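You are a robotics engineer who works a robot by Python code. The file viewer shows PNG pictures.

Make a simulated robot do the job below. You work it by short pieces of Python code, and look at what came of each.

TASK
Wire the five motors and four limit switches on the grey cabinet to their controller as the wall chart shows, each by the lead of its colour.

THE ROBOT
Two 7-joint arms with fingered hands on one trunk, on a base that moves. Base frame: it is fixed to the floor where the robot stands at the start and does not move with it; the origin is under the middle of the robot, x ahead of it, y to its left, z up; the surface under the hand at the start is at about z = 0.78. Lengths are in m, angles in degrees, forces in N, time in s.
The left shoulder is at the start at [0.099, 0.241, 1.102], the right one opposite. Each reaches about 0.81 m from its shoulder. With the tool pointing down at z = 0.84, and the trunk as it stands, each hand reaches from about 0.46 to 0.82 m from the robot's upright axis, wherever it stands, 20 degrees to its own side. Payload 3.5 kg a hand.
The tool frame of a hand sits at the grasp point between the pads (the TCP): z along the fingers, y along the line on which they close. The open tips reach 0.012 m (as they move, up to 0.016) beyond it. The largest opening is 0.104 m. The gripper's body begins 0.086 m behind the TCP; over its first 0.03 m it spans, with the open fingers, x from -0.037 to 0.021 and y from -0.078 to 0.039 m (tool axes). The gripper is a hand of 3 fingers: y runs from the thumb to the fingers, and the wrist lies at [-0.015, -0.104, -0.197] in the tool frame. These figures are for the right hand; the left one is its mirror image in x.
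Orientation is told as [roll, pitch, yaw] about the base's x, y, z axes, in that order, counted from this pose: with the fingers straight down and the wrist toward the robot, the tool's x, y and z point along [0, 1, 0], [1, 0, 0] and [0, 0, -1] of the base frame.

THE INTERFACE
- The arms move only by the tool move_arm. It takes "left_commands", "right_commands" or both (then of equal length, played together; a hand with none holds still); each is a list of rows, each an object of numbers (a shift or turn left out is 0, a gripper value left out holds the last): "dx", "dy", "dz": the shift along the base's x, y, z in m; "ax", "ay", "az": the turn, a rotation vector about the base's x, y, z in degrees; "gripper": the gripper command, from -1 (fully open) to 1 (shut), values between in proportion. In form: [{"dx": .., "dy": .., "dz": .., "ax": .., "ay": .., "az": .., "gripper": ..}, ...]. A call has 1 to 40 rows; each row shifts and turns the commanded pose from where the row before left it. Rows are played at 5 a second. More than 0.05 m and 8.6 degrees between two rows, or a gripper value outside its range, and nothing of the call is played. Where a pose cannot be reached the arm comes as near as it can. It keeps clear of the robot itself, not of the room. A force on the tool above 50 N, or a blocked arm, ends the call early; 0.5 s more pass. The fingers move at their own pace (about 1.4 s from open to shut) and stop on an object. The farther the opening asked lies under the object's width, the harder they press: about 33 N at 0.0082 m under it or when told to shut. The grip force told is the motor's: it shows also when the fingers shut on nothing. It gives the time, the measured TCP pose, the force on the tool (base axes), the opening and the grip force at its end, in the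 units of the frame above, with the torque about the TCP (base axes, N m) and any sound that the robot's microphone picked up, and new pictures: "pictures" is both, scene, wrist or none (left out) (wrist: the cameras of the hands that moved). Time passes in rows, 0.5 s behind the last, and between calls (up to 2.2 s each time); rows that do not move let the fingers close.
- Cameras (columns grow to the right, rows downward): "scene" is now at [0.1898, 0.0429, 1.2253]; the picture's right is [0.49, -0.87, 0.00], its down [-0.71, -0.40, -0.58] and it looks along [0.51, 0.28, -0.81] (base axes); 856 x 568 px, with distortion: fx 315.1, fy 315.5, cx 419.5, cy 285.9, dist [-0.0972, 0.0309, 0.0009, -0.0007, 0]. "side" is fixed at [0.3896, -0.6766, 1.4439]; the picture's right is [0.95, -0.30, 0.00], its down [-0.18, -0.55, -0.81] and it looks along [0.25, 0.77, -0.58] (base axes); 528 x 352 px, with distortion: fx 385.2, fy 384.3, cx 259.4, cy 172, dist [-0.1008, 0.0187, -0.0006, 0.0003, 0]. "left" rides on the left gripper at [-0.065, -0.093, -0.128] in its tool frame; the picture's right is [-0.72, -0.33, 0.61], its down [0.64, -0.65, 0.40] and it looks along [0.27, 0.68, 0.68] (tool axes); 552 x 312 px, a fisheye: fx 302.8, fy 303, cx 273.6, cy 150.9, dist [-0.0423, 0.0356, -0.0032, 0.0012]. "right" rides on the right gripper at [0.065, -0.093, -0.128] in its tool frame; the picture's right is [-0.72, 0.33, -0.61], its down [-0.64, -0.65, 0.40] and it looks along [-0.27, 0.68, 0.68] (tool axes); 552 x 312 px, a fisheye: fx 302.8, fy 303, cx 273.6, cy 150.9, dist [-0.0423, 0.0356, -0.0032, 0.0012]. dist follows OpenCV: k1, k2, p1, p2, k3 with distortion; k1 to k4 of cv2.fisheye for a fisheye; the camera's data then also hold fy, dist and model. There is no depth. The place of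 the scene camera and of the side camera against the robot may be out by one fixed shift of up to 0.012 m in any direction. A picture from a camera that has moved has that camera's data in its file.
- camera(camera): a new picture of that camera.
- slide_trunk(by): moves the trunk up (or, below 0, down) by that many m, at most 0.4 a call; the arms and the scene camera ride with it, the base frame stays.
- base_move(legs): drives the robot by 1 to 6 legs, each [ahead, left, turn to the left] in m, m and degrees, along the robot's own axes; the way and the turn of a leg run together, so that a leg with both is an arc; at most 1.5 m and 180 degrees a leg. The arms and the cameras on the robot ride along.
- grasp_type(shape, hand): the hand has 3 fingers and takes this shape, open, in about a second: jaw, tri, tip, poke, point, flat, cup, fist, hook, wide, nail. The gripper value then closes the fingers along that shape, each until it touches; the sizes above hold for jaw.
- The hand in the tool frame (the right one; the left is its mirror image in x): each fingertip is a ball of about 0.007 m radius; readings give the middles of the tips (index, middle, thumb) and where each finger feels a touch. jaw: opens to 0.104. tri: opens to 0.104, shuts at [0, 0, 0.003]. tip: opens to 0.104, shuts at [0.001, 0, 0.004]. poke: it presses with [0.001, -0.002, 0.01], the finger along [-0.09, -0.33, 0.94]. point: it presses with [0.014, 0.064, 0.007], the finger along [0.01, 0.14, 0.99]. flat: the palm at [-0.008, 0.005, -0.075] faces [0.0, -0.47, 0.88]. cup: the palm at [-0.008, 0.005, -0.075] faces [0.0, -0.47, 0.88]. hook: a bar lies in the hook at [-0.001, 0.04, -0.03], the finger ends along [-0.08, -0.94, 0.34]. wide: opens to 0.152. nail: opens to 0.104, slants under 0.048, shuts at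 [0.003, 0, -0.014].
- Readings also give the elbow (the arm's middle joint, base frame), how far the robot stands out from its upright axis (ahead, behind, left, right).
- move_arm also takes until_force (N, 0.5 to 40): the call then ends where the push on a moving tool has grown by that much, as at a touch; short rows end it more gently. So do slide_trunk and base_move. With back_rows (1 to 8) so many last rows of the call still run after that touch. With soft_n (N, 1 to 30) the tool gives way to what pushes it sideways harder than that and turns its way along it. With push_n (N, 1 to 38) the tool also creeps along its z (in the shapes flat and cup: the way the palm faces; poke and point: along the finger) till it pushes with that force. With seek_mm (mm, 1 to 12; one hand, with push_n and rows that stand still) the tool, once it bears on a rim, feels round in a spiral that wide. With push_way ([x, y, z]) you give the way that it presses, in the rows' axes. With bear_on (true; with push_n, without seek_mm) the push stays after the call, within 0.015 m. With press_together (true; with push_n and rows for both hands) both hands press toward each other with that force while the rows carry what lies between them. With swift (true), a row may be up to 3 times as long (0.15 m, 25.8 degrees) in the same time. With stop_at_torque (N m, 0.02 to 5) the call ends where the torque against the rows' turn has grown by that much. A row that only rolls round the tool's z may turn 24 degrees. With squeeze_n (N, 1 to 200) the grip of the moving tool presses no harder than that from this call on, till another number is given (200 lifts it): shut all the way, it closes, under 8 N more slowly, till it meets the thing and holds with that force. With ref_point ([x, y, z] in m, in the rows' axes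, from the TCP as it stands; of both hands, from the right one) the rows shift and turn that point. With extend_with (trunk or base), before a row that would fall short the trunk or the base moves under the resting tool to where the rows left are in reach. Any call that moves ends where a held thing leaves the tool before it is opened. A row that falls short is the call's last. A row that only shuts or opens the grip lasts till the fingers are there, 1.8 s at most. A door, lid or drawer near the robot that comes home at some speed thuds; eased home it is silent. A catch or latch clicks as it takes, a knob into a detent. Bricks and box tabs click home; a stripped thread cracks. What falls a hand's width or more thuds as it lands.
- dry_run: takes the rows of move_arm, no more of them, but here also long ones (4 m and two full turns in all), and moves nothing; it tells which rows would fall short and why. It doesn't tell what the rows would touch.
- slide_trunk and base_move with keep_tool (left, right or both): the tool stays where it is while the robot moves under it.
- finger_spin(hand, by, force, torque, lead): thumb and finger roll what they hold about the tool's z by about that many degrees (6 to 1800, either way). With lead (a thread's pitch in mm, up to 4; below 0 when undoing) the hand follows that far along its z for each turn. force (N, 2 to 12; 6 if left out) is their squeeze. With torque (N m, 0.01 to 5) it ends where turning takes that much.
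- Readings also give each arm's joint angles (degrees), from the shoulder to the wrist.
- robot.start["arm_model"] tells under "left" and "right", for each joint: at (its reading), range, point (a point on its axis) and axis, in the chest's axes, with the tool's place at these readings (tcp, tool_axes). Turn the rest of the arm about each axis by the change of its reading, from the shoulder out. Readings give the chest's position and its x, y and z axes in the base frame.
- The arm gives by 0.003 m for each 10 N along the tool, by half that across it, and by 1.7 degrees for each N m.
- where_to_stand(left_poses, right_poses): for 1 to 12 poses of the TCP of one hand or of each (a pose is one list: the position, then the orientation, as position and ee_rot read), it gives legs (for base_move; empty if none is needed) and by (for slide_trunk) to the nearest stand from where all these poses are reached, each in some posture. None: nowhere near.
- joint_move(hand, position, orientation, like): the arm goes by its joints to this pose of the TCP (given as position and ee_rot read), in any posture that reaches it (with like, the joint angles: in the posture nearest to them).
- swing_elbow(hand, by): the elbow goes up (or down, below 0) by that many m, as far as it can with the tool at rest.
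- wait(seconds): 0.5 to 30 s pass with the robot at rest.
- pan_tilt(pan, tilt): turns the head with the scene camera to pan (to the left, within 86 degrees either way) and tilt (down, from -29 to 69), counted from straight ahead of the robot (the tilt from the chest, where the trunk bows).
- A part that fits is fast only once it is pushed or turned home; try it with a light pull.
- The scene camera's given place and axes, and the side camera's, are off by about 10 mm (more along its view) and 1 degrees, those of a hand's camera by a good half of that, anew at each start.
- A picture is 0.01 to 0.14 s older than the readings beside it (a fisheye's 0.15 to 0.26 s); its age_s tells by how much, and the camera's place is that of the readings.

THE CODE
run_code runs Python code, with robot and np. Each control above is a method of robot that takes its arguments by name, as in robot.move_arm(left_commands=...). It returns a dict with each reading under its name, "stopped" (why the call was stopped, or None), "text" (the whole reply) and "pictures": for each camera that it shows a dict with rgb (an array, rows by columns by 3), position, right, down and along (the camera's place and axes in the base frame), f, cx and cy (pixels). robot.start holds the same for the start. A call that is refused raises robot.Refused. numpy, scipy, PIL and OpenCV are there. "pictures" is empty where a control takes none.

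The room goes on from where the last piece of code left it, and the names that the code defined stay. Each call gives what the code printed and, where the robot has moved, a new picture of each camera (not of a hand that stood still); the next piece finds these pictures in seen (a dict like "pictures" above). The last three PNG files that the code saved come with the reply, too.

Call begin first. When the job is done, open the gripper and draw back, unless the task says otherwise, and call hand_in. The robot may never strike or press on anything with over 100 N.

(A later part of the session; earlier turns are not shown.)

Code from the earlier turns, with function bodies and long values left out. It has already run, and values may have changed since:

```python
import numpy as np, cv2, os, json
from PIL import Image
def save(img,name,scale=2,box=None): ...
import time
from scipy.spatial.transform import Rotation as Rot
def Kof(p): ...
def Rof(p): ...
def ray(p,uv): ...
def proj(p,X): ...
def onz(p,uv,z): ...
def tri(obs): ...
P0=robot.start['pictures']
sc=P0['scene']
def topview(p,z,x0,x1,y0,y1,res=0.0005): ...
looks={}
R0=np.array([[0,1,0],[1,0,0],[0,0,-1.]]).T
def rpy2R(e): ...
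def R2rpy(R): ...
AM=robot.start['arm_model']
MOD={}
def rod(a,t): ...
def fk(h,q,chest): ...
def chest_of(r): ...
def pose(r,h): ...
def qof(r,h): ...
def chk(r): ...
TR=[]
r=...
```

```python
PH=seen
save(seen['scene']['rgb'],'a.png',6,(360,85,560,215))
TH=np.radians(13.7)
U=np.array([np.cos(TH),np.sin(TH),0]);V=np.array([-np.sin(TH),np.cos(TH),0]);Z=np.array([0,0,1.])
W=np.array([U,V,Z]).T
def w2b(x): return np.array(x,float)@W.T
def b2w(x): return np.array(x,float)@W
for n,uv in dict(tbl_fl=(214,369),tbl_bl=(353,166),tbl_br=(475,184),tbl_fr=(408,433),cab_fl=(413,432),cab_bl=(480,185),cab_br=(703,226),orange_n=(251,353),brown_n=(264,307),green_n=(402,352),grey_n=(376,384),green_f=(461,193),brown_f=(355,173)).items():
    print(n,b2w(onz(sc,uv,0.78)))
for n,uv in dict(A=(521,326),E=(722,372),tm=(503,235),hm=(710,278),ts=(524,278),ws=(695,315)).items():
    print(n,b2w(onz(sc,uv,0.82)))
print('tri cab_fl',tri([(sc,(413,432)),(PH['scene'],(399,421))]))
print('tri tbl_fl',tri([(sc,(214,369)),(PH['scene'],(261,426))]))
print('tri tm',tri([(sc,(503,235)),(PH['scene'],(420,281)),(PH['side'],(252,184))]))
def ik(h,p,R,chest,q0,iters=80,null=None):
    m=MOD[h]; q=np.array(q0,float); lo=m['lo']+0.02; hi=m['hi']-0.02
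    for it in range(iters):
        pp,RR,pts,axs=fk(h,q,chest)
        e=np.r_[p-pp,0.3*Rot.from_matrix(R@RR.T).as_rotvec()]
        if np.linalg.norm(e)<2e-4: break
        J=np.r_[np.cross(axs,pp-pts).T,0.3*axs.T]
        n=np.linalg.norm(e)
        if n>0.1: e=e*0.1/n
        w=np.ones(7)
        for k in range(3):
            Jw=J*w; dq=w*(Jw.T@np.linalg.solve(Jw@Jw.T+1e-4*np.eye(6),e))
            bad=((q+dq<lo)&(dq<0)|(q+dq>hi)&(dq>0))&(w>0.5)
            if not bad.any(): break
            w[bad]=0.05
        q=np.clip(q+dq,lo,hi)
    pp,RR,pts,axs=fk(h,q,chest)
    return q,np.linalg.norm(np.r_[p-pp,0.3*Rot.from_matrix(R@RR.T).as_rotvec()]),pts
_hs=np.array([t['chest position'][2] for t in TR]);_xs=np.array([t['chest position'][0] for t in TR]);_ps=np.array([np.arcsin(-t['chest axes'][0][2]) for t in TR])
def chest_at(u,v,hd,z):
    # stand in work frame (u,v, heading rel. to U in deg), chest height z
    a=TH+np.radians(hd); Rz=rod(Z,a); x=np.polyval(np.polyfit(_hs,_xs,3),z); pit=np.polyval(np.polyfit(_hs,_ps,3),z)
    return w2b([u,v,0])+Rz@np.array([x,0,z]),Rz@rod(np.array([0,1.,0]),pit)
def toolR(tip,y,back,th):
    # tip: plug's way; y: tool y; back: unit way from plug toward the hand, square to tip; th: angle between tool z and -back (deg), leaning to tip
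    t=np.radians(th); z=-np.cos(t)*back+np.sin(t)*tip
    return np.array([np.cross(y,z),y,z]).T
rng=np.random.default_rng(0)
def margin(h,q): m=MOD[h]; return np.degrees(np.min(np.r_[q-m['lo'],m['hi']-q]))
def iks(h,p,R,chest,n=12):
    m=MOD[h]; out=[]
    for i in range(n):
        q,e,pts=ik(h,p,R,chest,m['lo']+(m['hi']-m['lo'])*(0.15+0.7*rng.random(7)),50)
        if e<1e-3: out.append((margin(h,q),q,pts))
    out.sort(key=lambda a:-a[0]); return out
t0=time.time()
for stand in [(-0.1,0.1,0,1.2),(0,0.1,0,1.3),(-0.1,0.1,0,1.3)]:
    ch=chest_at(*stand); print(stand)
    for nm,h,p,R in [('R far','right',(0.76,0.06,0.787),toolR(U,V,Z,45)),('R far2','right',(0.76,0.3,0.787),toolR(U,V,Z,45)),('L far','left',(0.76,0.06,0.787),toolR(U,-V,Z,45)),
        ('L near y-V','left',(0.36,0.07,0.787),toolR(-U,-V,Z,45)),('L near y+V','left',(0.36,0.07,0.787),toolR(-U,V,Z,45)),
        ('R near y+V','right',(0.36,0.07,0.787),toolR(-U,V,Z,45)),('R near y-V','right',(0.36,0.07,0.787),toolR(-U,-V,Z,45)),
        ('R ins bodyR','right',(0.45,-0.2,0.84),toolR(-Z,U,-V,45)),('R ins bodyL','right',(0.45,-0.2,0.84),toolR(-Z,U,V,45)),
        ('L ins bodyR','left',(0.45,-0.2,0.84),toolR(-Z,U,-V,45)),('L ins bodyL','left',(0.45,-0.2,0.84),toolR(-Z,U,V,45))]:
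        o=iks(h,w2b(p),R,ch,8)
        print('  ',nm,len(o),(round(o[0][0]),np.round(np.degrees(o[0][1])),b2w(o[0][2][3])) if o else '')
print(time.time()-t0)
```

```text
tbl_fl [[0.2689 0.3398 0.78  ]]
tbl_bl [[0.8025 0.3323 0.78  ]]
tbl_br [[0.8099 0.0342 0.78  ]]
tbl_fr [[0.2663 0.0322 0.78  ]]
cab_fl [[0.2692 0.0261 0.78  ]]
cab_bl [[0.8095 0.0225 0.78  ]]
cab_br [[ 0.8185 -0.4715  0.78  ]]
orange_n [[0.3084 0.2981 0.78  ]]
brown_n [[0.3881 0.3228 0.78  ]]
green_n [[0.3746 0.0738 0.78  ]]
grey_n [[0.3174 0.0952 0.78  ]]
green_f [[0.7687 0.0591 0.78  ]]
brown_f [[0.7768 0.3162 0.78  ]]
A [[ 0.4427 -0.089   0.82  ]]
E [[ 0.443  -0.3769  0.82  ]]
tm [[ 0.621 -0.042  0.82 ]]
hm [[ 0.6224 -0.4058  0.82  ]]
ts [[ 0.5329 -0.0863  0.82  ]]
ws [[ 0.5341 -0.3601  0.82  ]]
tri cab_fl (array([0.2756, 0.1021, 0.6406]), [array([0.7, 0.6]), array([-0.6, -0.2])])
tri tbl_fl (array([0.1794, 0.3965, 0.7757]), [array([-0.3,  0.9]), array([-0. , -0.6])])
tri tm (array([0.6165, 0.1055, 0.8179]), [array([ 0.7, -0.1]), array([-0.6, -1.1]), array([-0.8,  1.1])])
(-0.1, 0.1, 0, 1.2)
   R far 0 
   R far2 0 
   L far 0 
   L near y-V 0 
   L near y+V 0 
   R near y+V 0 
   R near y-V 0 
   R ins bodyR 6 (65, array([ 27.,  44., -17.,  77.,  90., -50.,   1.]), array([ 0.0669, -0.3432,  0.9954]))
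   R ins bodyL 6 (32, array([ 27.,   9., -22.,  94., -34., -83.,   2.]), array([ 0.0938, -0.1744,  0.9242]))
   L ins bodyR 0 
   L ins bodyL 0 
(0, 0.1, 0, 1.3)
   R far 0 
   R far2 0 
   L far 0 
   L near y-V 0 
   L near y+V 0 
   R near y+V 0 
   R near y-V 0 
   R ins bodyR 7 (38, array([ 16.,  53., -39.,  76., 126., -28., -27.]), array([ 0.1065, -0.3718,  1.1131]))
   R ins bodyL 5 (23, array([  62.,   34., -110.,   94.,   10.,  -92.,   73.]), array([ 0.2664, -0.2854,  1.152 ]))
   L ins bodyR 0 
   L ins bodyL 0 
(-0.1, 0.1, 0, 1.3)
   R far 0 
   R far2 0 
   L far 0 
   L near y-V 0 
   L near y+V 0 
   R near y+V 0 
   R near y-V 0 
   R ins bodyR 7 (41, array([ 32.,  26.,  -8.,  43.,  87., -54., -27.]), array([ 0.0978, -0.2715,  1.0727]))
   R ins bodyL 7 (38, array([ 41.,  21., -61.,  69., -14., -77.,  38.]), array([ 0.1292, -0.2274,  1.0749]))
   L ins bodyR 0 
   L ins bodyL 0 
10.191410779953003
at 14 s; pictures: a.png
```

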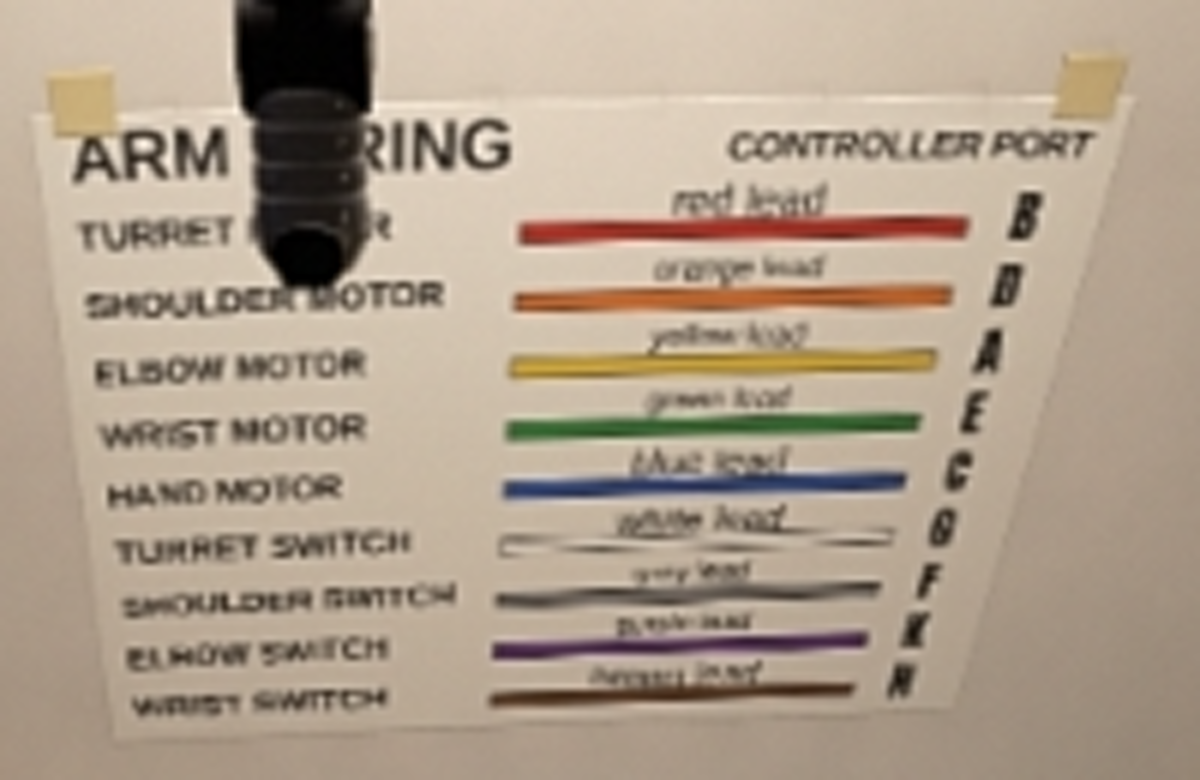

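```python
def ikopt(h,p,R,chest,q0,steps=25,wz=0.5):
    # IK, then slide along the self-motion to better joint margins / higher elbow
    m=MOD[h]; q,e,pts=ik(h,p,R,chest,q0,120)
    if e>1e-3: return q,e,pts
    def cost(q,pts):
        mg=np.minimum(q-m['lo'],m['hi']-q)
        return np.sum(np.exp(-mg/0.3))+wz*np.exp(-(pts[3][2]-0.93)/0.05)
    st=0.25
    for s in range(steps):
        pp,RR,pts,axs=fk(h,q,chest); J=np.r_[np.cross(axs,pp-pts).T,0.3*axs.T]
        n=np.linalg.svd(J)[2][-1]; c0=cost(q,pts); best=None
        for sg in(1,-1):
            q2,e2,p2=ik(h,p,R,chest,q+sg*st*n,10)
            if e2<1e-3 and cost(q2,p2)<c0-1e-4: best=(q2,p2);c0=cost(q2,p2)
        if best is None:
            st/=2
            if st<0.1: break
        else: q,pts=best
    return q,e,fk(h,q,chest)[2]
qn=np.radians([27,44,-17,77,90,-50,1])
qL=qn*np.array([1,1,-1,1,1,1,1])
print(iks('left',w2b((0.45,0.2,0.84)),toolR(-Z,U,V,45),chest_at(-0.1,-0.1,0,1.2),6)[0][1]*57.3)
def best(h,p,R,ch,n=4):
    o=iks(h,w2b(p),R,ch,n)
    res=[]
    for mg,q,pts in o[:2]:
        q,e,pts=ikopt(h,w2b(p),R,ch,q); res.append((round(margin(h,q)),np.round(np.degrees(q)),np.round(b2w(pts[3]),2)))
    res.sort(key=lambda a:-a[0]); return res[0] if res else None
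t0=time.time()
for stand in [(-0.04,-0.15,0,1.05),(-0.04,-0.15,-20,1.1),(-0.04,-0.35,0,1.1),(-0.04,-0.35,0,1.2)]:
    ch=chest_at(*stand); print(stand)
    for nm,h,p,R in [('L far','left',(0.77,0.06,0.787),toolR(U,-V,Z,45)),('L far2','left',(0.77,0.3,0.787),toolR(U,-V,Z,45)),
        ('L near y+V','left',(0.36,0.07,0.787),toolR(-U,V,Z,45)),('L near2 y+V','left',(0.36,0.3,0.787),toolR(-U,V,Z,45)),
        ('L trail','left',(0.36,0.07,0.787),toolR(V,U,Z,45)),
        ('L A','left',(0.44,-0.09,0.84),toolR(-Z,U,V,45)),('L E','left',(0.44,-0.38,0.84),toolR(-Z,U,V,45)),
        ('L tm','left',(0.62,-0.04,0.84),toolR(-Z,U,V,45)),('L hm','left',(0.62,-0.41,0.84),toolR(-Z,U,V,45))]:
        print('  ',nm,best(h,p,R,ch))
print(time.time()-t0)
```

```text
[ 37.8509  55.9394 -43.9365  77.2736 111.383  -35.169   -2.8563]
(-0.04, -0.15, 0, 1.05)
   L far (31, array([  90.,   22.,  -69.,   33.,  115.,  -46., -118.]), array([0.36, 0.18, 0.97]))
   L far2 None
   L near y+V (9, array([ 122.,   17., -133.,   94.,  -58.,  106.,  -43.]), array([0.37, 0.16, 1.1 ]))
   L near2 y+V (9, array([-46., 138.,  25.,  96., 100., -99., 111.]), array([0.3 , 0.28, 1.13]))
   L trail (4, array([ 128.,    6., -135.,  140.,   67., -102.,  119.]), array([0.37, 0.1 , 1.14]))
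   L A (6, array([ 94.,  57., -95., 138.,  29., -46., 118.]), array([0.27, 0.33, 1.  ]))
   L E (14, array([ 110.,   -6., -107.,  101., -150.,   58.,  -30.]), array([0.38, 0.03, 1.05]))
   L tm (50, array([ 101.,   47.,  -96.,   94., -103.,   25., -111.]), array([0.31, 0.29, 1.02]))
   L hm (5, array([ 98., -18., -92.,  43.,  56., -33.,  94.]), array([ 0.36, -0.03,  1.  ]))
(-0.04, -0.15, -20, 1.1)
   L far (53, array([ 80.,  58., -84.,  55., -38.,  32.,  53.]), array([0.38, 0.21, 1.03]))
   L far2 None
   L near y+V (7, array([-58., 140.,  29., 107., 117., -91., 140.]), array([0.42, 0.13, 1.15]))
   L near2 y+V (27, array([-33., 116.,  -7., 101., -86.,  88., -67.]), array([0.34, 0.26, 1.16]))
   L trail None
   L A None
   L E (7, array([ 126.,    0., -140.,  115.,   19.,  -57., -165.]), array([ 0.4 , -0.07,  1.19]))
   L tm (40, array([ 67.,  77., -72., 104.,  70., -19.,  69.]), array([0.31, 0.28, 1.05]))
   L hm (40, array([ 89.,  17., -92.,  73.,  32., -40., 119.]), array([0.43, 0.  , 1.02]))
(-0.04, -0.35, 0, 1.1)
   L far None
   L far2 None
   L near y+V (1, array([  55.,  -22.,   46.,   87., -100.,  -99.,   21.]), array([ 0.27, -0.2 ,  0.89]))
   L near2 y+V (32, array([  81.,    9.,   87.,   51., -125.,  -70.,   28.]), array([ 0.33, -0.03,  0.99]))
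   L trail (4, array([ 55.,  76., -80., 140.,   2., -98.,  55.]), array([0.13, 0.18, 1.02]))
   L A (25, array([ 44.,  84., -53., 119.,  96., -19.,  34.]), array([0.1 , 0.19, 1.06]))
   L E (20, array([ 82.,  36., -94., 124.,  18., -52., 124.]), array([0.3 , 0.05, 1.  ]))
   L tm (48, array([ 72.,  54., -61.,  65., 116., -44.,   2.]), array([0.24, 0.12, 1.  ]))
   L hm (41, array([ 91.,  18., -96.,  75.,  52., -26.,  95.]), array([ 0.35, -0.04,  1.03]))
(-0.04, -0.35, 0, 1.2)
   L far None
   L far2 None
   L near y+V (13, array([  83.,   32., -123.,   58.,  -96.,  102.,  -76.]), array([0.28, 0.03, 1.11]))
   L near2 y+V None
   L trail (26, array([ 28.,  62., -65., 118., -10., -87.,  52.]), array([0.1 , 0.14, 1.05]))
   L A (45, array([ 29.,  67., -48.,  99., 102., -20.,  13.]), array([0.1 , 0.16, 1.07]))
   L E (40, array([ 57.,  32., -85., 104.,  11., -39., 112.]), array([0.23, 0.03, 1.02]))
   L tm (15, array([ 64.,  26., -24.,  17.,  95., -58., -29.]), array([0.27, 0.01, 1.07]))
   L hm (28, array([  73.,    5.,  -92.,   44.,  -99.,   14., -128.]), array([ 0.3 , -0.11,  1.07]))
4.717746734619141
at 14 s; pictures: none, as the robot has not moved
```

```python
LAST=[TR[-1]]
def upd(r):
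    LAST[0]=r
    if r.get('stopped'): print('STOPPED:',r['stopped'])
    return r
def cur(h): return pose(LAST[0],h)
def stand():
    x,y,hd=LAST[0]['robot x, y, heading']; w=b2w([x,y,0]); return np.array([w[0],w[1],hd-np.degrees(TH),LAST[0]['chest position'][2]])
def st(hs=('left','right')):
    r=LAST[0]
    for h in hs:
        print(h,'w',b2w(r[h+'_position']),'rot',r[h+'_ee_rot'],'F',b2w(r[h+'_contact_force']).round(1),'gap',r[h+'_finger_gap'],'grip',r[h+'_grasp_force'],'q',np.round(r[h+'_joint angles']).astype(int).tolist(),'elb',b2w(r[h+'_elbow']).round(2))
    print('stand',stand(),'t',r['time_s'])
def jm(h,p,R,like=None):
    kw=dict(hand=h,position=[float(a) for a in p],orientation=[float(a) for a in R2rpy(R)])
    if like is not None: kw['like']=[float(a) for a in np.degrees(like)]
    return upd(robot.joint_move(**kw))
ch=chest_of(LAST[0])
for h,sg in(('right',-1),('left',1)):
    p=np.array([0.42,sg*0.33,1.15]); R=rod(np.array([0,1.,0]),np.radians(-25))@R0
    q,e,pts=ikopt(h,p,R,ch,np.radians([20,30,-20,90,60,-40,0])); print(np.degrees(q),e,pts[3])
    try: r=jm(h,p,R,q)
    except robot.Refused as ex: print('refused',ex)
st()
```

```text
[-15.8882  62.7646   0.6996 137.089   12.9341 -52.7706  54.389 ] 8.385995574187625e-05 [ 0.0152 -0.5079  1.2642]
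[-15.3095  62.6377   0.0847 137.2688  12.6953 -53.2238  54.4776] 7.495419819740569e-05 [0.0164 0.5093 1.2632]
left w [0.4853 0.2207 1.1505] rot [-0.1, -25.2, 0.1] F [-0.3  0.6 -1. ] gap 0.1041 grip 0.0 q [-16, 61, 1, 137, 13, -53, 52] elb [0.13 0.49 1.26]
right w [ 0.3298 -0.4197  1.1504] rot [0.0, -24.9, 0.0] F [-0.1 -0.1 -0.4] gap 0.1035 grip 0.0 q [-15, 61, 1, 137, 14, -53, 52] elb [-0.11 -0.5   1.26]
stand [  0.0001   0.0008 -13.4      1.4046] t 19.5
at 19 s; pictures: scene, right, left, side
```

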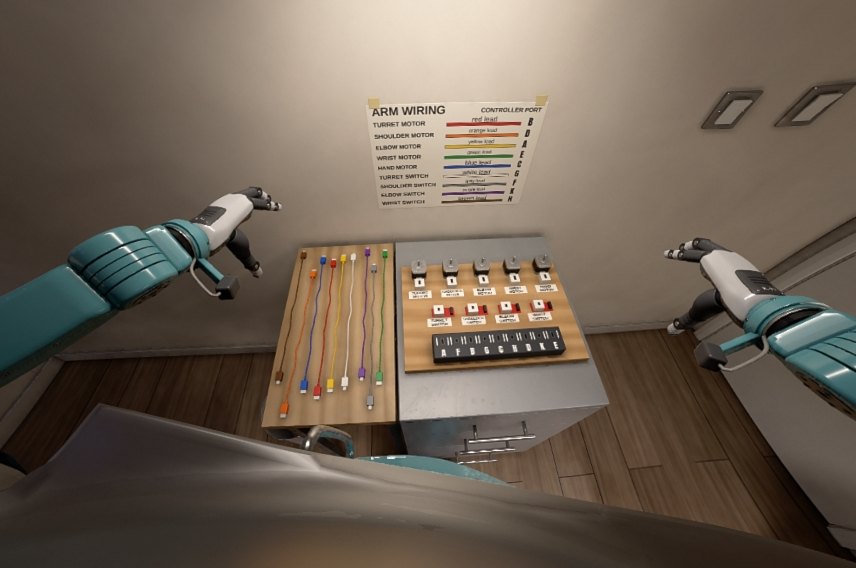

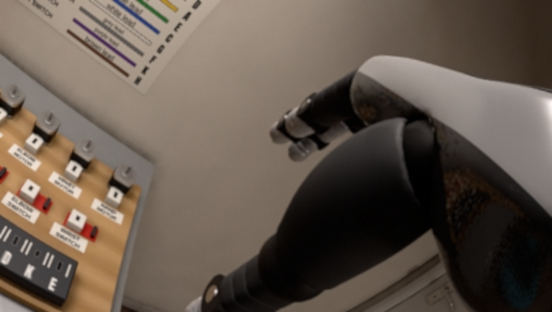

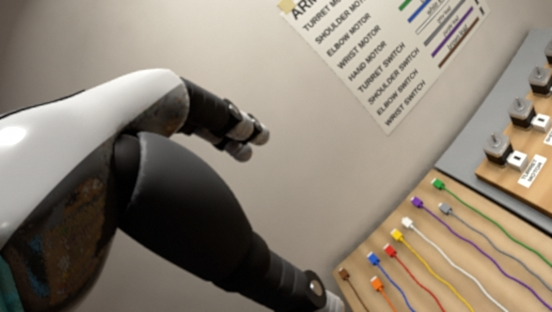

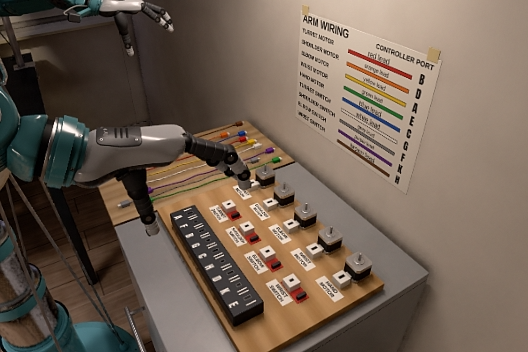

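```python
FT={}
for shp in('jaw','tri','nail','tip'):
    r=upd(robot.grasp_type(shape=shp,hand='left')); print(shp,r['left_finger_gap'],r['left_fingertips'])
    for g in(0.2,0.4,0.6,0.8,1.0):
        r=upd(robot.move_arm(left_commands=[{'gripper':g}],pictures='wrist' if g==0.6 else 'none'))
        print('  ',g,r['left_finger_gap'],r['left_grasp_force'],r['left_fingertips'],r['left_position'])
        if g==0.6: FT[shp]=r['pictures']['left']
print(r['text'])
save(np.vstack([np.hstack([FT['jaw']['rgb'],FT['tri']['rgb']]),np.hstack([FT['nail']['rgb'],FT['tip']['rgb']])]),'a.png',1.5)
r=upd(robot.move_arm(left_commands=[{'gripper':0.6}]))
```

```text
jaw 0.1041 [[-0.0059, 0.0581, 0.003], [0.0109, 0.0591, 0.0039], [0.0004, -0.0592, 0.0016]]
   0.2 0.0408 0.0 [[-0.006, 0.0271, 0.0039], [0.0109, 0.0279, 0.0043], [-0.0003, -0.0279, 0.0027]] [0.4191, 0.3298, 1.1503]
   0.4 0.0303 0.1 [[-0.0068, 0.0231, 0.0045], [0.0108, 0.0226, 0.0038], [-0.0002, -0.0226, 0.0034]] [0.4191, 0.3298, 1.1503]
   0.6 0.0209 0.1 [[-0.0058, 0.0143, 0.0033], [0.0117, 0.0175, 0.0034], [-0.0001, -0.0137, 0.0026]] [0.4191, 0.3298, 1.1503]
   0.8 0.0109 0.2 [[-0.0068, 0.0121, 0.0042], [0.0111, 0.012, 0.0041], [0.0003, -0.0117, 0.0031]] [0.4191, 0.3298, 1.1503]
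   1.0 0.0 33.0 [[-0.0062, 0.0027, 0.0033], [0.0119, 0.0008, 0.0037], [0.002, -0.001, 0.0012]] [0.4191, 0.3298, 1.1503]
tri 0.0992 [[-0.0085, 0.0536, 0.0056], [0.01, 0.054, 0.0059], [0.0004, -0.0564, 0.0037]]
   0.2 0.0407 0.0 [[-0.0091, 0.0276, 0.0037], [0.0082, 0.028, 0.0041], [0.0002, -0.0292, 0.0034]] [0.4191, 0.3298, 1.1503]
   0.4 0.0308 0.0 [[-0.0093, 0.0221, 0.0046], [0.0094, 0.021, 0.0043], [-0.0004, -0.0205, 0.0035]] [0.4191, 0.3298, 1.1503]
   0.6 0.0191 0.1 [[-0.0082, 0.0167, 0.0037], [0.0098, 0.0174, 0.0033], [0.0006, -0.0165, 0.0028]] [0.4191, 0.3298, 1.1503]
   0.8 0.0102 0.1 [[-0.0074, 0.0124, 0.0043], [0.0091, 0.0118, 0.0042], [0.0, -0.0118, 0.0032]] [0.4191, 0.3298, 1.1503]
   1.0 0.0001 33.0 [[-0.0083, 0.0027, 0.003], [0.009, 0.004, 0.0024], [0.0003, -0.0045, 0.0012]] [0.4191, 0.3298, 1.1503]
nail 0.0961 [[-0.0019, 0.051, 0.0054], [0.0085, -0.0034, -0.0464], [0.0, -0.0507, 0.0044]]
   0.2 0.0433 0.1 [[-0.0006, 0.0288, -0.0143], [0.0082, -0.0042, -0.0472], [-0.0005, -0.0279, -0.0153]] [0.4191, 0.3298, 1.1503]
   0.4 0.0315 0.0 [[-0.0022, 0.0226, -0.0136], [0.0092, -0.0042, -0.046], [-0.002, -0.0244, -0.0146]] [0.4191, 0.3298, 1.1503]
   0.6 0.0208 0.0 [[-0.0027, 0.0154, -0.0152], [0.0096, -0.004, -0.0478], [-0.0016, -0.0168, -0.0167]] [0.4191, 0.3298, 1.1503]
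   0.8 0.0104 0.1 [[-0.0033, 0.0117, -0.013], [0.0091, -0.0048, -0.0472], [-0.0034, -0.012, -0.0151]] [0.4191, 0.3298, 1.1503]
   1.0 0.0 33.1 [[-0.0032, 0.0037, -0.013], [0.009, -0.0043, -0.0477], [-0.0033, -0.0069, -0.0151]] [0.4191, 0.3298, 1.1503]
tip 0.094 [[-0.0001, 0.0555, 0.0034], [0.009, -0.0043, -0.0477], [0.0001, -0.0544, 0.0034]]
   0.2 0.0402 0.2 [[0.0002, 0.028, 0.004], [0.0085, -0.0027, -0.0472], [0.0004, -0.028, 0.0028]] [0.4191, 0.3298, 1.1503]
   0.4 0.0293 0.0 [[-0.0009, 0.023, 0.0036], [0.0094, -0.0041, -0.0467], [-0.0002, -0.0229, 0.0032]] [0.4191, 0.3298, 1.1503]
   0.6 0.0222 0.1 [[-0.0005, 0.0176, 0.0027], [0.0094, -0.0041, -0.0467], [0.0006, -0.0168, 0.0034]] [0.4191, 0.3298, 1.1503]
   0.8 0.0122 0.1 [[0.0002, 0.0114, 0.0022], [0.0094, -0.0041, -0.0467], [0.0003, -0.0124, 0.0035]] [0.4191, 0.3298, 1.1503]
   1.0 0.0 33.1 [[-0.0017, 0.0015, 0.0042], [0.0088, -0.0026, -0.0488], [0.001, -0.0047, 0.0031]] [0.4191, 0.3298, 1.1503]
time_s: 45.9
left_position: [0.4191, 0.3298, 1.1503]
left_ee_rot: [-0.3, -25.0, 0.0]
left_contact_force: [0.4, 0.5, -0.2]
left_mean force: [-0.16, 0.18, -0.18]
left_torque: [-0.01, 0.0, 0.02]
left_finger_gap: 0.0
left_grasp_force: 33.1
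left_shape: tip
left_fingertips: [[-0.0017, 0.0015, 0.0042], [0.0088, -0.0026, -0.0488], [0.001, -0.0047, 0.0031]]
left_joint angles: [-15.7, 60.9, 1.1, 137.0, 13.4, -53.1, 52.4]
left_elbow: [0.0108, 0.5033, 1.2557]
right_position: [0.4197, -0.3297, 1.1501]
right_ee_rot: [0.0, -24.9, 0.0]
right_contact_force: [0.0, -0.2, 0.6]
right_mean force: [-0.12, 0.16, 0.01]
right_torque: [0.0, 0.01, -0.02]
right_finger_gap: 0.1035
right_grasp_force: 0.0
right_shape: jaw
right_fingertips: [[0.006, 0.0583, 0.0033], [-0.0116, 0.0587, 0.0038], [0.0005, -0.0589, 0.002]]
right_joint angles: [-15.4, 61.0, 0.8, 137.0, 13.5, -53.3, 52.4]
right_elbow: [0.0145, -0.5073, 1.2589]
left joints allow a turn about the tool's z of: [30.0, -100.0]
trunk travel left (down, up): [-0.5, 0.254]
robot x, y, heading: [-0.0001, 0.0008, 0.3]
stands out: [0.485, 0.24, 0.582, 0.582]
chest position: [0.0078, -0.0009, 1.4045]
chest axes: [[0.9997, 0.0, -0.0228], [0.0, 1.0, 0.0], [0.0228, 0.0, 0.9997]]
head pan, tilt: [10.0, 55.0]
at 47 s; pictures: scene, left, side, a.png
```

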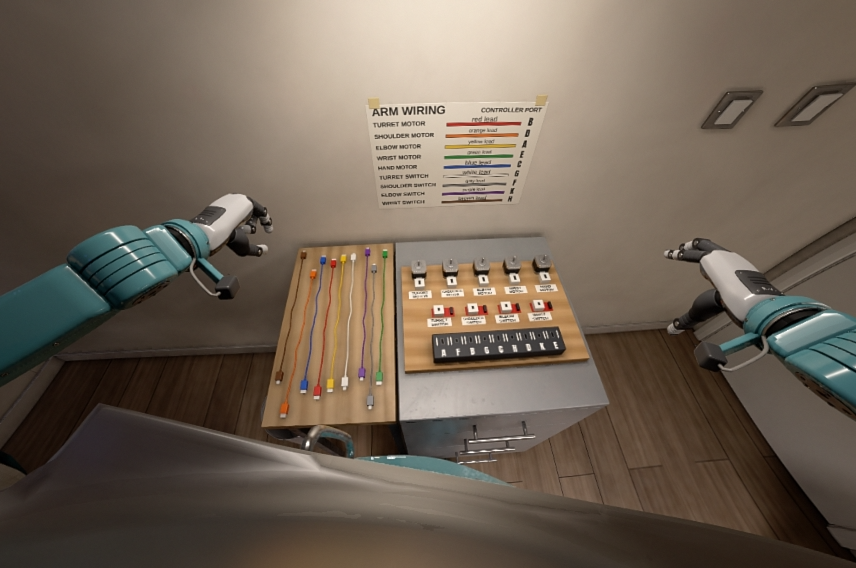

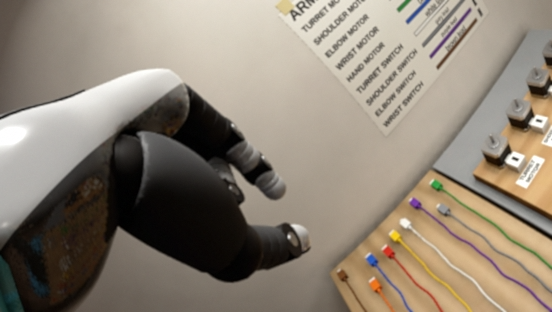

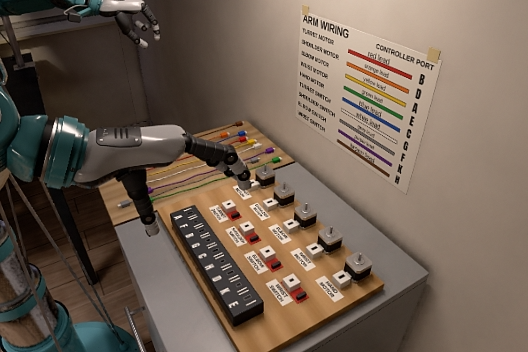

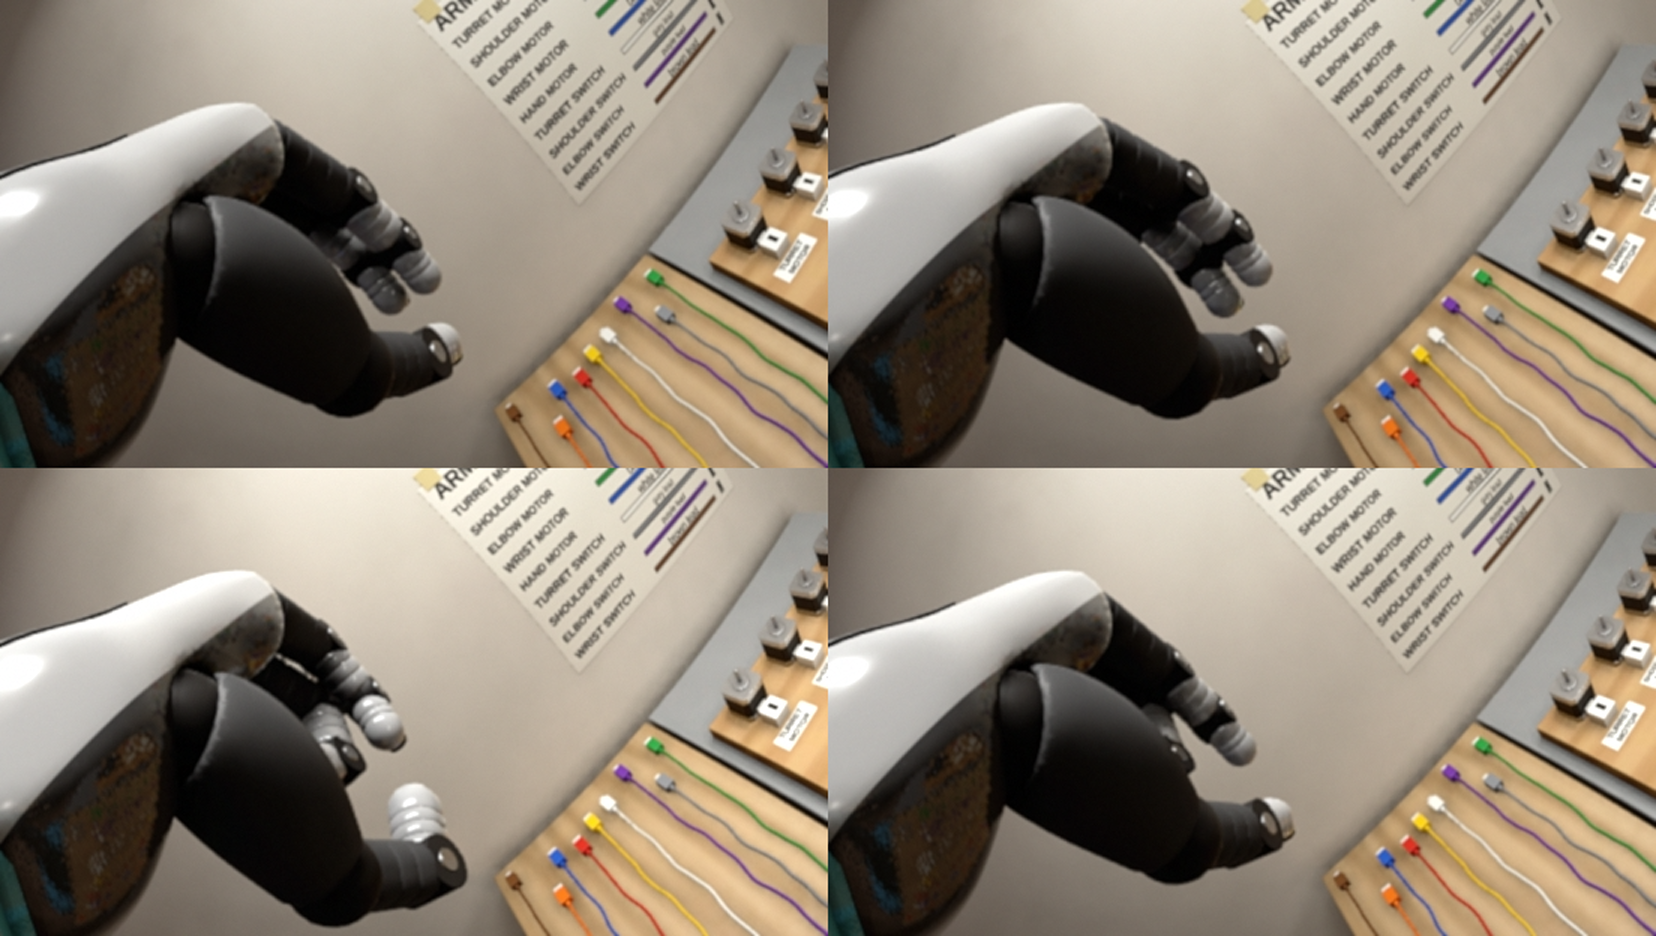

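```python
def drive(u=None,v=None,hd=None,keep=None,turn_first=True):
    s=stand(); legs=[]
    u=s[0] if u is None else u; v=s[1] if v is None else v
    h0=s[2]
    if hd is not None and abs(hd-s[2])>1 and turn_first: legs.append([0.,0.,float(hd-s[2])]); h0=hd
    d=np.array([u-s[0],v-s[1]]); a=np.radians(h0)
    if np.linalg.norm(d)>0.004: legs.append([float(d[0]*np.cos(a)+d[1]*np.sin(a)),float(-d[0]*np.sin(a)+d[1]*np.cos(a)),0.])
    if hd is not None and abs(hd-s[2])>1 and not turn_first: legs.append([0.,0.,float(hd-s[2])])
    if not legs: return LAST[0]
    kw=dict(legs=legs)
    if keep: kw['keep_tool']=keep
    return upd(robot.base_move(**kw))
def trunk(z,keep=None):
    by=float(z-LAST[0]['chest position'][2])
    if abs(by)<0.008: return LAST[0]
    kw=dict(by=by)
    if keep: kw['keep_tool']=keep
    return upd(robot.slide_trunk(**kw))
r=drive(-0.10,0.0,0,turn_first=False); st()
r=drive(-0.10,-0.30,0); st()
r=trunk(1.25); st()
r=upd(robot.pan_tilt(pan=0,tilt=45))
```

```text
left w [0.3195 0.3287 1.15  ] rot [-0.2, -25.0, 13.9] F [ 0.9  0.4 -0.6] gap 0.0209 grip 0.0 q [-16, 61, 1, 137, 13, -53, 52] elb [-0.09  0.5   1.26]
right w [ 0.3203 -0.3303  1.1499] rot [0.2, -24.9, 13.6] F [ 0.6 -0.5  0.3] gap 0.1035 grip 0.0 q [-15, 61, 1, 137, 14, -53, 52] elb [-0.09 -0.51  1.26]
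stand [-0.1013  0.0001 -0.3     1.4054] t 49.4
left w [0.3234 0.0347 1.1504] rot [-0.1, -25.2, 13.7] F [0.  0.5 0. ] gap 0.0209 grip 0.0 q [-16, 61, 1, 137, 13, -53, 52] elb [-0.09  0.21  1.26]
right w [ 0.3218 -0.6252  1.1496] rot [0.3, -24.9, 13.5] F [-0.4  0.1 -0.2] gap 0.1035 grip 0.0 q [-15, 61, 1, 137, 14, -53, 52] elb [-0.09 -0.8   1.26]
stand [-0.0923 -0.2947  0.2     1.4056] t 51.8
left w [0.3229 0.0352 0.9953] rot [-0.2, -25.2, 13.7] F [0.5 0.5 0.4] gap 0.0209 grip 0.0 q [-17, 45, 12, 142, 19, -57, 33] elb [-0.1   0.16  1.04]
right w [ 0.3218 -0.6237  0.995 ] rot [0.1, -25.0, 13.6] F [-0.8 -0.2  0.5] gap 0.1035 grip 0.1 q [-17, 45, 12, 142, 19, -57, 34] elb [-0.1  -0.75  1.04]
stand [-0.0924 -0.2951  0.2     1.251 ] t 54.2
at 55 s; pictures: scene, right, left, side
```

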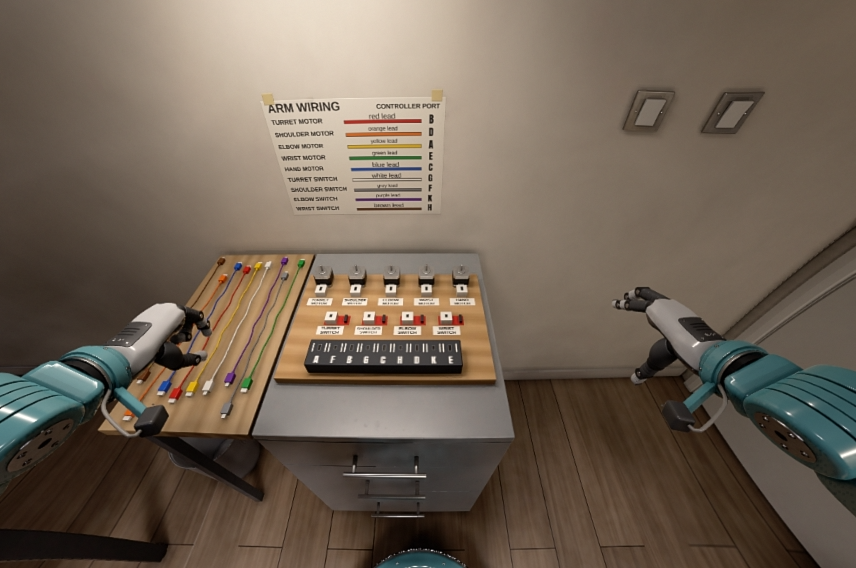

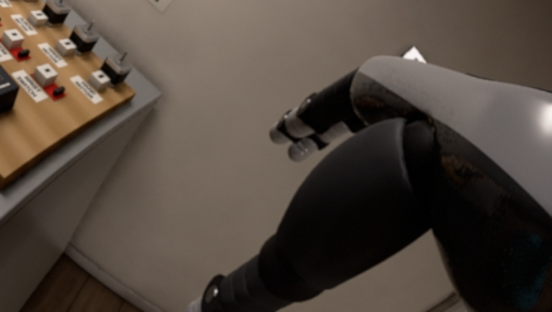

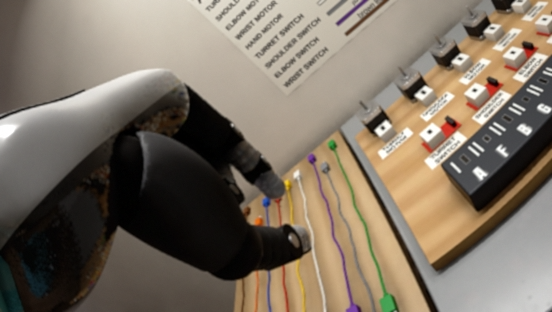

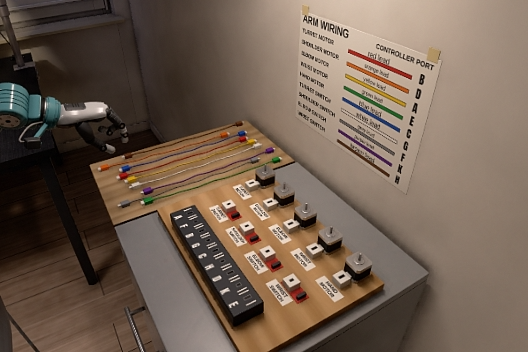

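```python
print('desk foot',b2w(onz(seen['scene'],(160,552),0)),b2w(onz(seen['side'],(92,280),0)),'desk corner',b2w(onz(seen['side'],(55,150),0.75)))
def rows_to(p0,Ra,p1,Rb,step=0.03,astep=6.0,g=None,nmin=1):
    d=np.array(p1)-p0; rv=np.degrees(Rot.from_matrix(Rb@Ra.T).as_rotvec())
    n=int(max(nmin,np.ceil(np.linalg.norm(d)/step),np.ceil(np.linalg.norm(rv)/astep)))
    row=dict(dx=d[0]/n,dy=d[1]/n,dz=d[2]/n,ax=rv[0]/n,ay=rv[1]/n,az=rv[2]/n)
    row={k:float(v) for k,v in row.items()}
    if g is not None: row['gripper']=float(g)
    return [dict(row) for _ in range(n)]
def play(h,rows,**kw):
    r=None
    for i in range(0,len(rows),40):
        r=upd(robot.move_arm(**{h+'_commands':rows[i:i+40]},**kw))
        if r['stopped']: break
    return r
def mv(h,pw=None,R=None,step=0.03,astep=6.0,g=None,hold=0,**kw):
    p0,Ra=cur(h); p1=p0 if pw is None else w2b(pw); Rb=Ra if R is None else R
    r=play(h,rows_to(p0,Ra,p1,Rb,step,astep,g)+[{'dx':0.}]*hold,**kw)
    p,Rn=cur(h); e=np.linalg.norm(p-p1); a=np.degrees(Rot.from_matrix(Rn@Rb.T).magnitude())
    if (e>0.004 or a>2) and 'until_force' not in kw: print('!! off by',b2w(p-p1),round(a,1))
    return r
def rel(h,dw,step=0.03,g=None,hold=0,**kw):
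    return play(h,rows_to(np.zeros(3),np.eye(3),w2b(dw),np.eye(3),step,6,g)+[{'dx':0.}]*hold,**kw)
def dry(h,wps):
    p0,Ra=cur(h); rows=[]
    for pw,R in wps:
        p1=w2b(pw); R=Ra if R is None else R; rows+=rows_to(p0,Ra,p1,R,0.2,40); p0,Ra=p1,R
    return robot.dry_run(**{h+'_commands':rows})
def shot(c):
    r=robot.camera(camera=c); p=dict(r['pictures'][c]); p['rd']={k:v for k,v in LAST[0].items() if k not in('pictures','text')}
    return p
RI=toolR(-Z,U,V,45)
d=dry('left',[((0.40,-0.05,0.98),RI),((0.44,-0.09,0.90),RI),((0.44,-0.38,0.90),RI),((0.56,-0.38,0.92),RI),((0.56,-0.04,0.92),RI)]); print(d['text'])
mv('left',(0.40,-0.05,0.98),RI); st(['left'])
mv('left',(0.44,-0.09,0.91),RI); st(['left'])
r=robot.camera(camera='left'); print(r.keys(), r['pictures']['left']['position'])
```

```text
desk foot [[0.1228 0.6184 0.    ]] [[ 0.1381  0.6337 -0.    ]] desk corner [[0.1862 0.5588 0.75  ]]
every row is in reach
left fingertips at the last pose, as now bent (base frame): [[0.571, 0.095, 0.917], [0.541, 0.131, 0.946], [0.536, 0.087, 0.918]]
left w [ 0.4009 -0.0483  0.9798] rot [-45.1, 0.0, 13.6] F [-0.5 -0.4 -0.4] gap 0.0209 grip 0.1 q [17, 44, -6, 105, 74, -59, 28] elb [0.03 0.15 1.04]
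stand [-0.0923 -0.2951  0.2     1.2504] t 58.1
left w [ 0.4418 -0.0914  0.9094] rot [-45.1, 0.1, 13.4] F [-0.3 -0.1 -0.2] gap 0.0209 grip 0.0 q [23, 33, -15, 91, 68, -53, 20] elb [0.06 0.1  1.01]
stand [-0.0923 -0.2951  0.2     1.2504] t 59.4
dict_keys(['stopped', 'text', 'taken', 'pictures']) [0.3507 0.0363 1.0461]
at 59 s; pictures: scene, left, side
```

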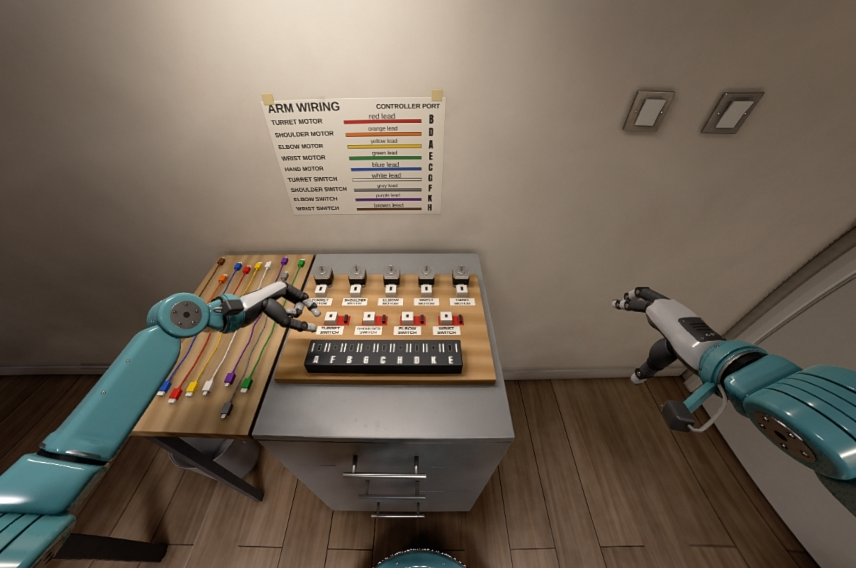

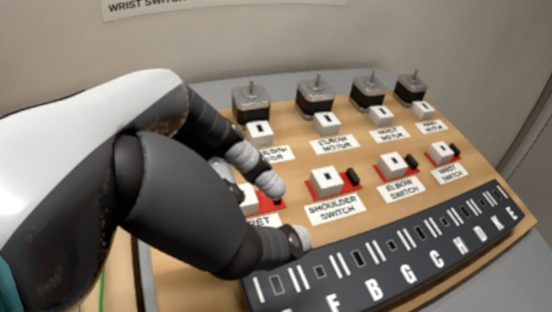

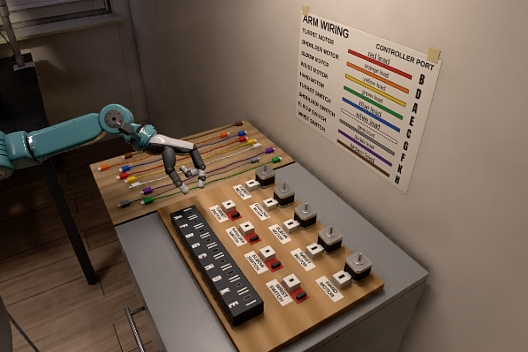

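```python
SV=[]
def rw(ax,deg): return rod(np.array(ax,float),np.radians(deg))
poses=[((0.44,-0.03,0.89),RI),((0.44,-0.13,0.885),RI),((0.44,-0.22,0.885),RI),((0.44,-0.31,0.885),RI),
       ((0.53,-0.31,0.90),RI),((0.53,-0.20,0.90),RI),((0.53,-0.10,0.90),RI),((0.53,0.02,0.90),RI),
       ((0.53,-0.03,0.93),rw(V,25)@RI),((0.50,-0.15,0.92),rw(V,25)@RI),((0.50,-0.25,0.92),rw(V,20)@rw(U,20)@RI),
       ((0.47,-0.12,0.91),rw(U,35)@RI),((0.48,-0.10,0.91),rw(Z,-30)@RI),((0.46,-0.20,0.92),rw(Z,25)@RI),((0.44,-0.10,0.97),RI)]
d=dry('left',poses); print(d['text'])
for pw,R in poses:
    mv('left',pw,R,hold=2); SV.append(shot('left')); print(b2w(LAST[0]['left_position']),b2w(LAST[0]['left_elbow']).round(2),LAST[0]['left_joint angles'])
def mosaic(ims,nc):
    ims=list(ims)
    while len(ims)%nc: ims.append(np.zeros_like(ims[0]))
    return np.vstack([np.hstack(ims[i:i+nc]) for i in range(0,len(ims),nc)])
save(mosaic([p['rgb'] for p in SV],3),'a.png',1)
save(SV[1]['rgb'],'b.png',4,(230,40,552,312))
```

```text
every row is in reach
left fingertips at the last pose, as now bent (base frame): [[0.467, 0.008, 0.968], [0.436, 0.044, 0.998], [0.432, 0.0, 0.969]]
[ 0.4402 -0.0317  0.8918] [0.05 0.12 1.02] [22.0, 36.4, -10.5, 82.6, 78.2, -53.3, 7.7]
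[ 0.4407 -0.1276  0.8845] [0.06 0.09 1.  ] [22.6, 28.9, -18.0, 90.0, 61.6, -49.7, 22.8]
[ 0.4394 -0.2214  0.8849] [0.08 0.03 0.98] [24.1, 18.5, -23.8, 92.0, 45.4, -49.6, 34.0]
[ 0.4381 -0.3102  0.885 ] [ 0.1  -0.01  0.98] [29.0, 11.1, -34.5, 88.4, 32.5, -47.1, 46.7]
[ 0.5311 -0.3083  0.8996] [ 0.17 -0.04  1.04] [47.2, 6.7, -38.3, 60.9, 47.3, -39.3, 36.0]
[ 0.5307 -0.2017  0.9   ] [0.16 0.03 1.04] [44.8, 19.8, -34.8, 65.9, 63.3, -42.3, 24.7]
[ 0.5282 -0.0991  0.8982] [0.15 0.08 1.05] [43.9, 27.6, -28.3, 61.4, 77.7, -47.5, 7.9]
[0.5301 0.0173 0.8997] [0.16 0.1  1.08] [49.4, 31.9, -19.9, 42.3, 89.5, -57.3, -14.5]
[ 0.5294 -0.0274  0.9309] [0.23 0.04 1.15] [71.7, 22.3, -32.1, 17.6, 78.3, -73.3, 3.1]
[ 0.501  -0.1515  0.9223] [0.18 0.06 1.08] [54.9, 24.9, -38.0, 60.0, 73.1, -66.8, 35.2]
[ 0.4985 -0.2486  0.9195] [ 0.22 -0.01  1.1 ] [62.7, 12.9, -51.3, 61.8, 53.5, -70.3, 46.3]
[ 0.4689 -0.1209  0.9098] [0.15 0.11 1.08] [51.7, 37.0, -54.8, 94.9, 35.7, -65.1, 51.9]
[ 0.4812 -0.0996  0.9098] [0.19 0.07 1.1 ] [58.5, 26.5, -39.6, 38.4, 103.0, -71.0, -28.0]
[ 0.4606 -0.1997  0.9201] [0.09 0.06 1.  ] [28.8, 26.4, -38.4, 103.8, 11.7, -54.3, 87.3]
[ 0.4409 -0.1027  0.9701] [0.09 0.18 1.1 ] [40.4, 53.7, -43.5, 99.2, 75.8, -37.6, 41.0]
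at 82 s; pictures: scene, left, side, a.png, b.png
```

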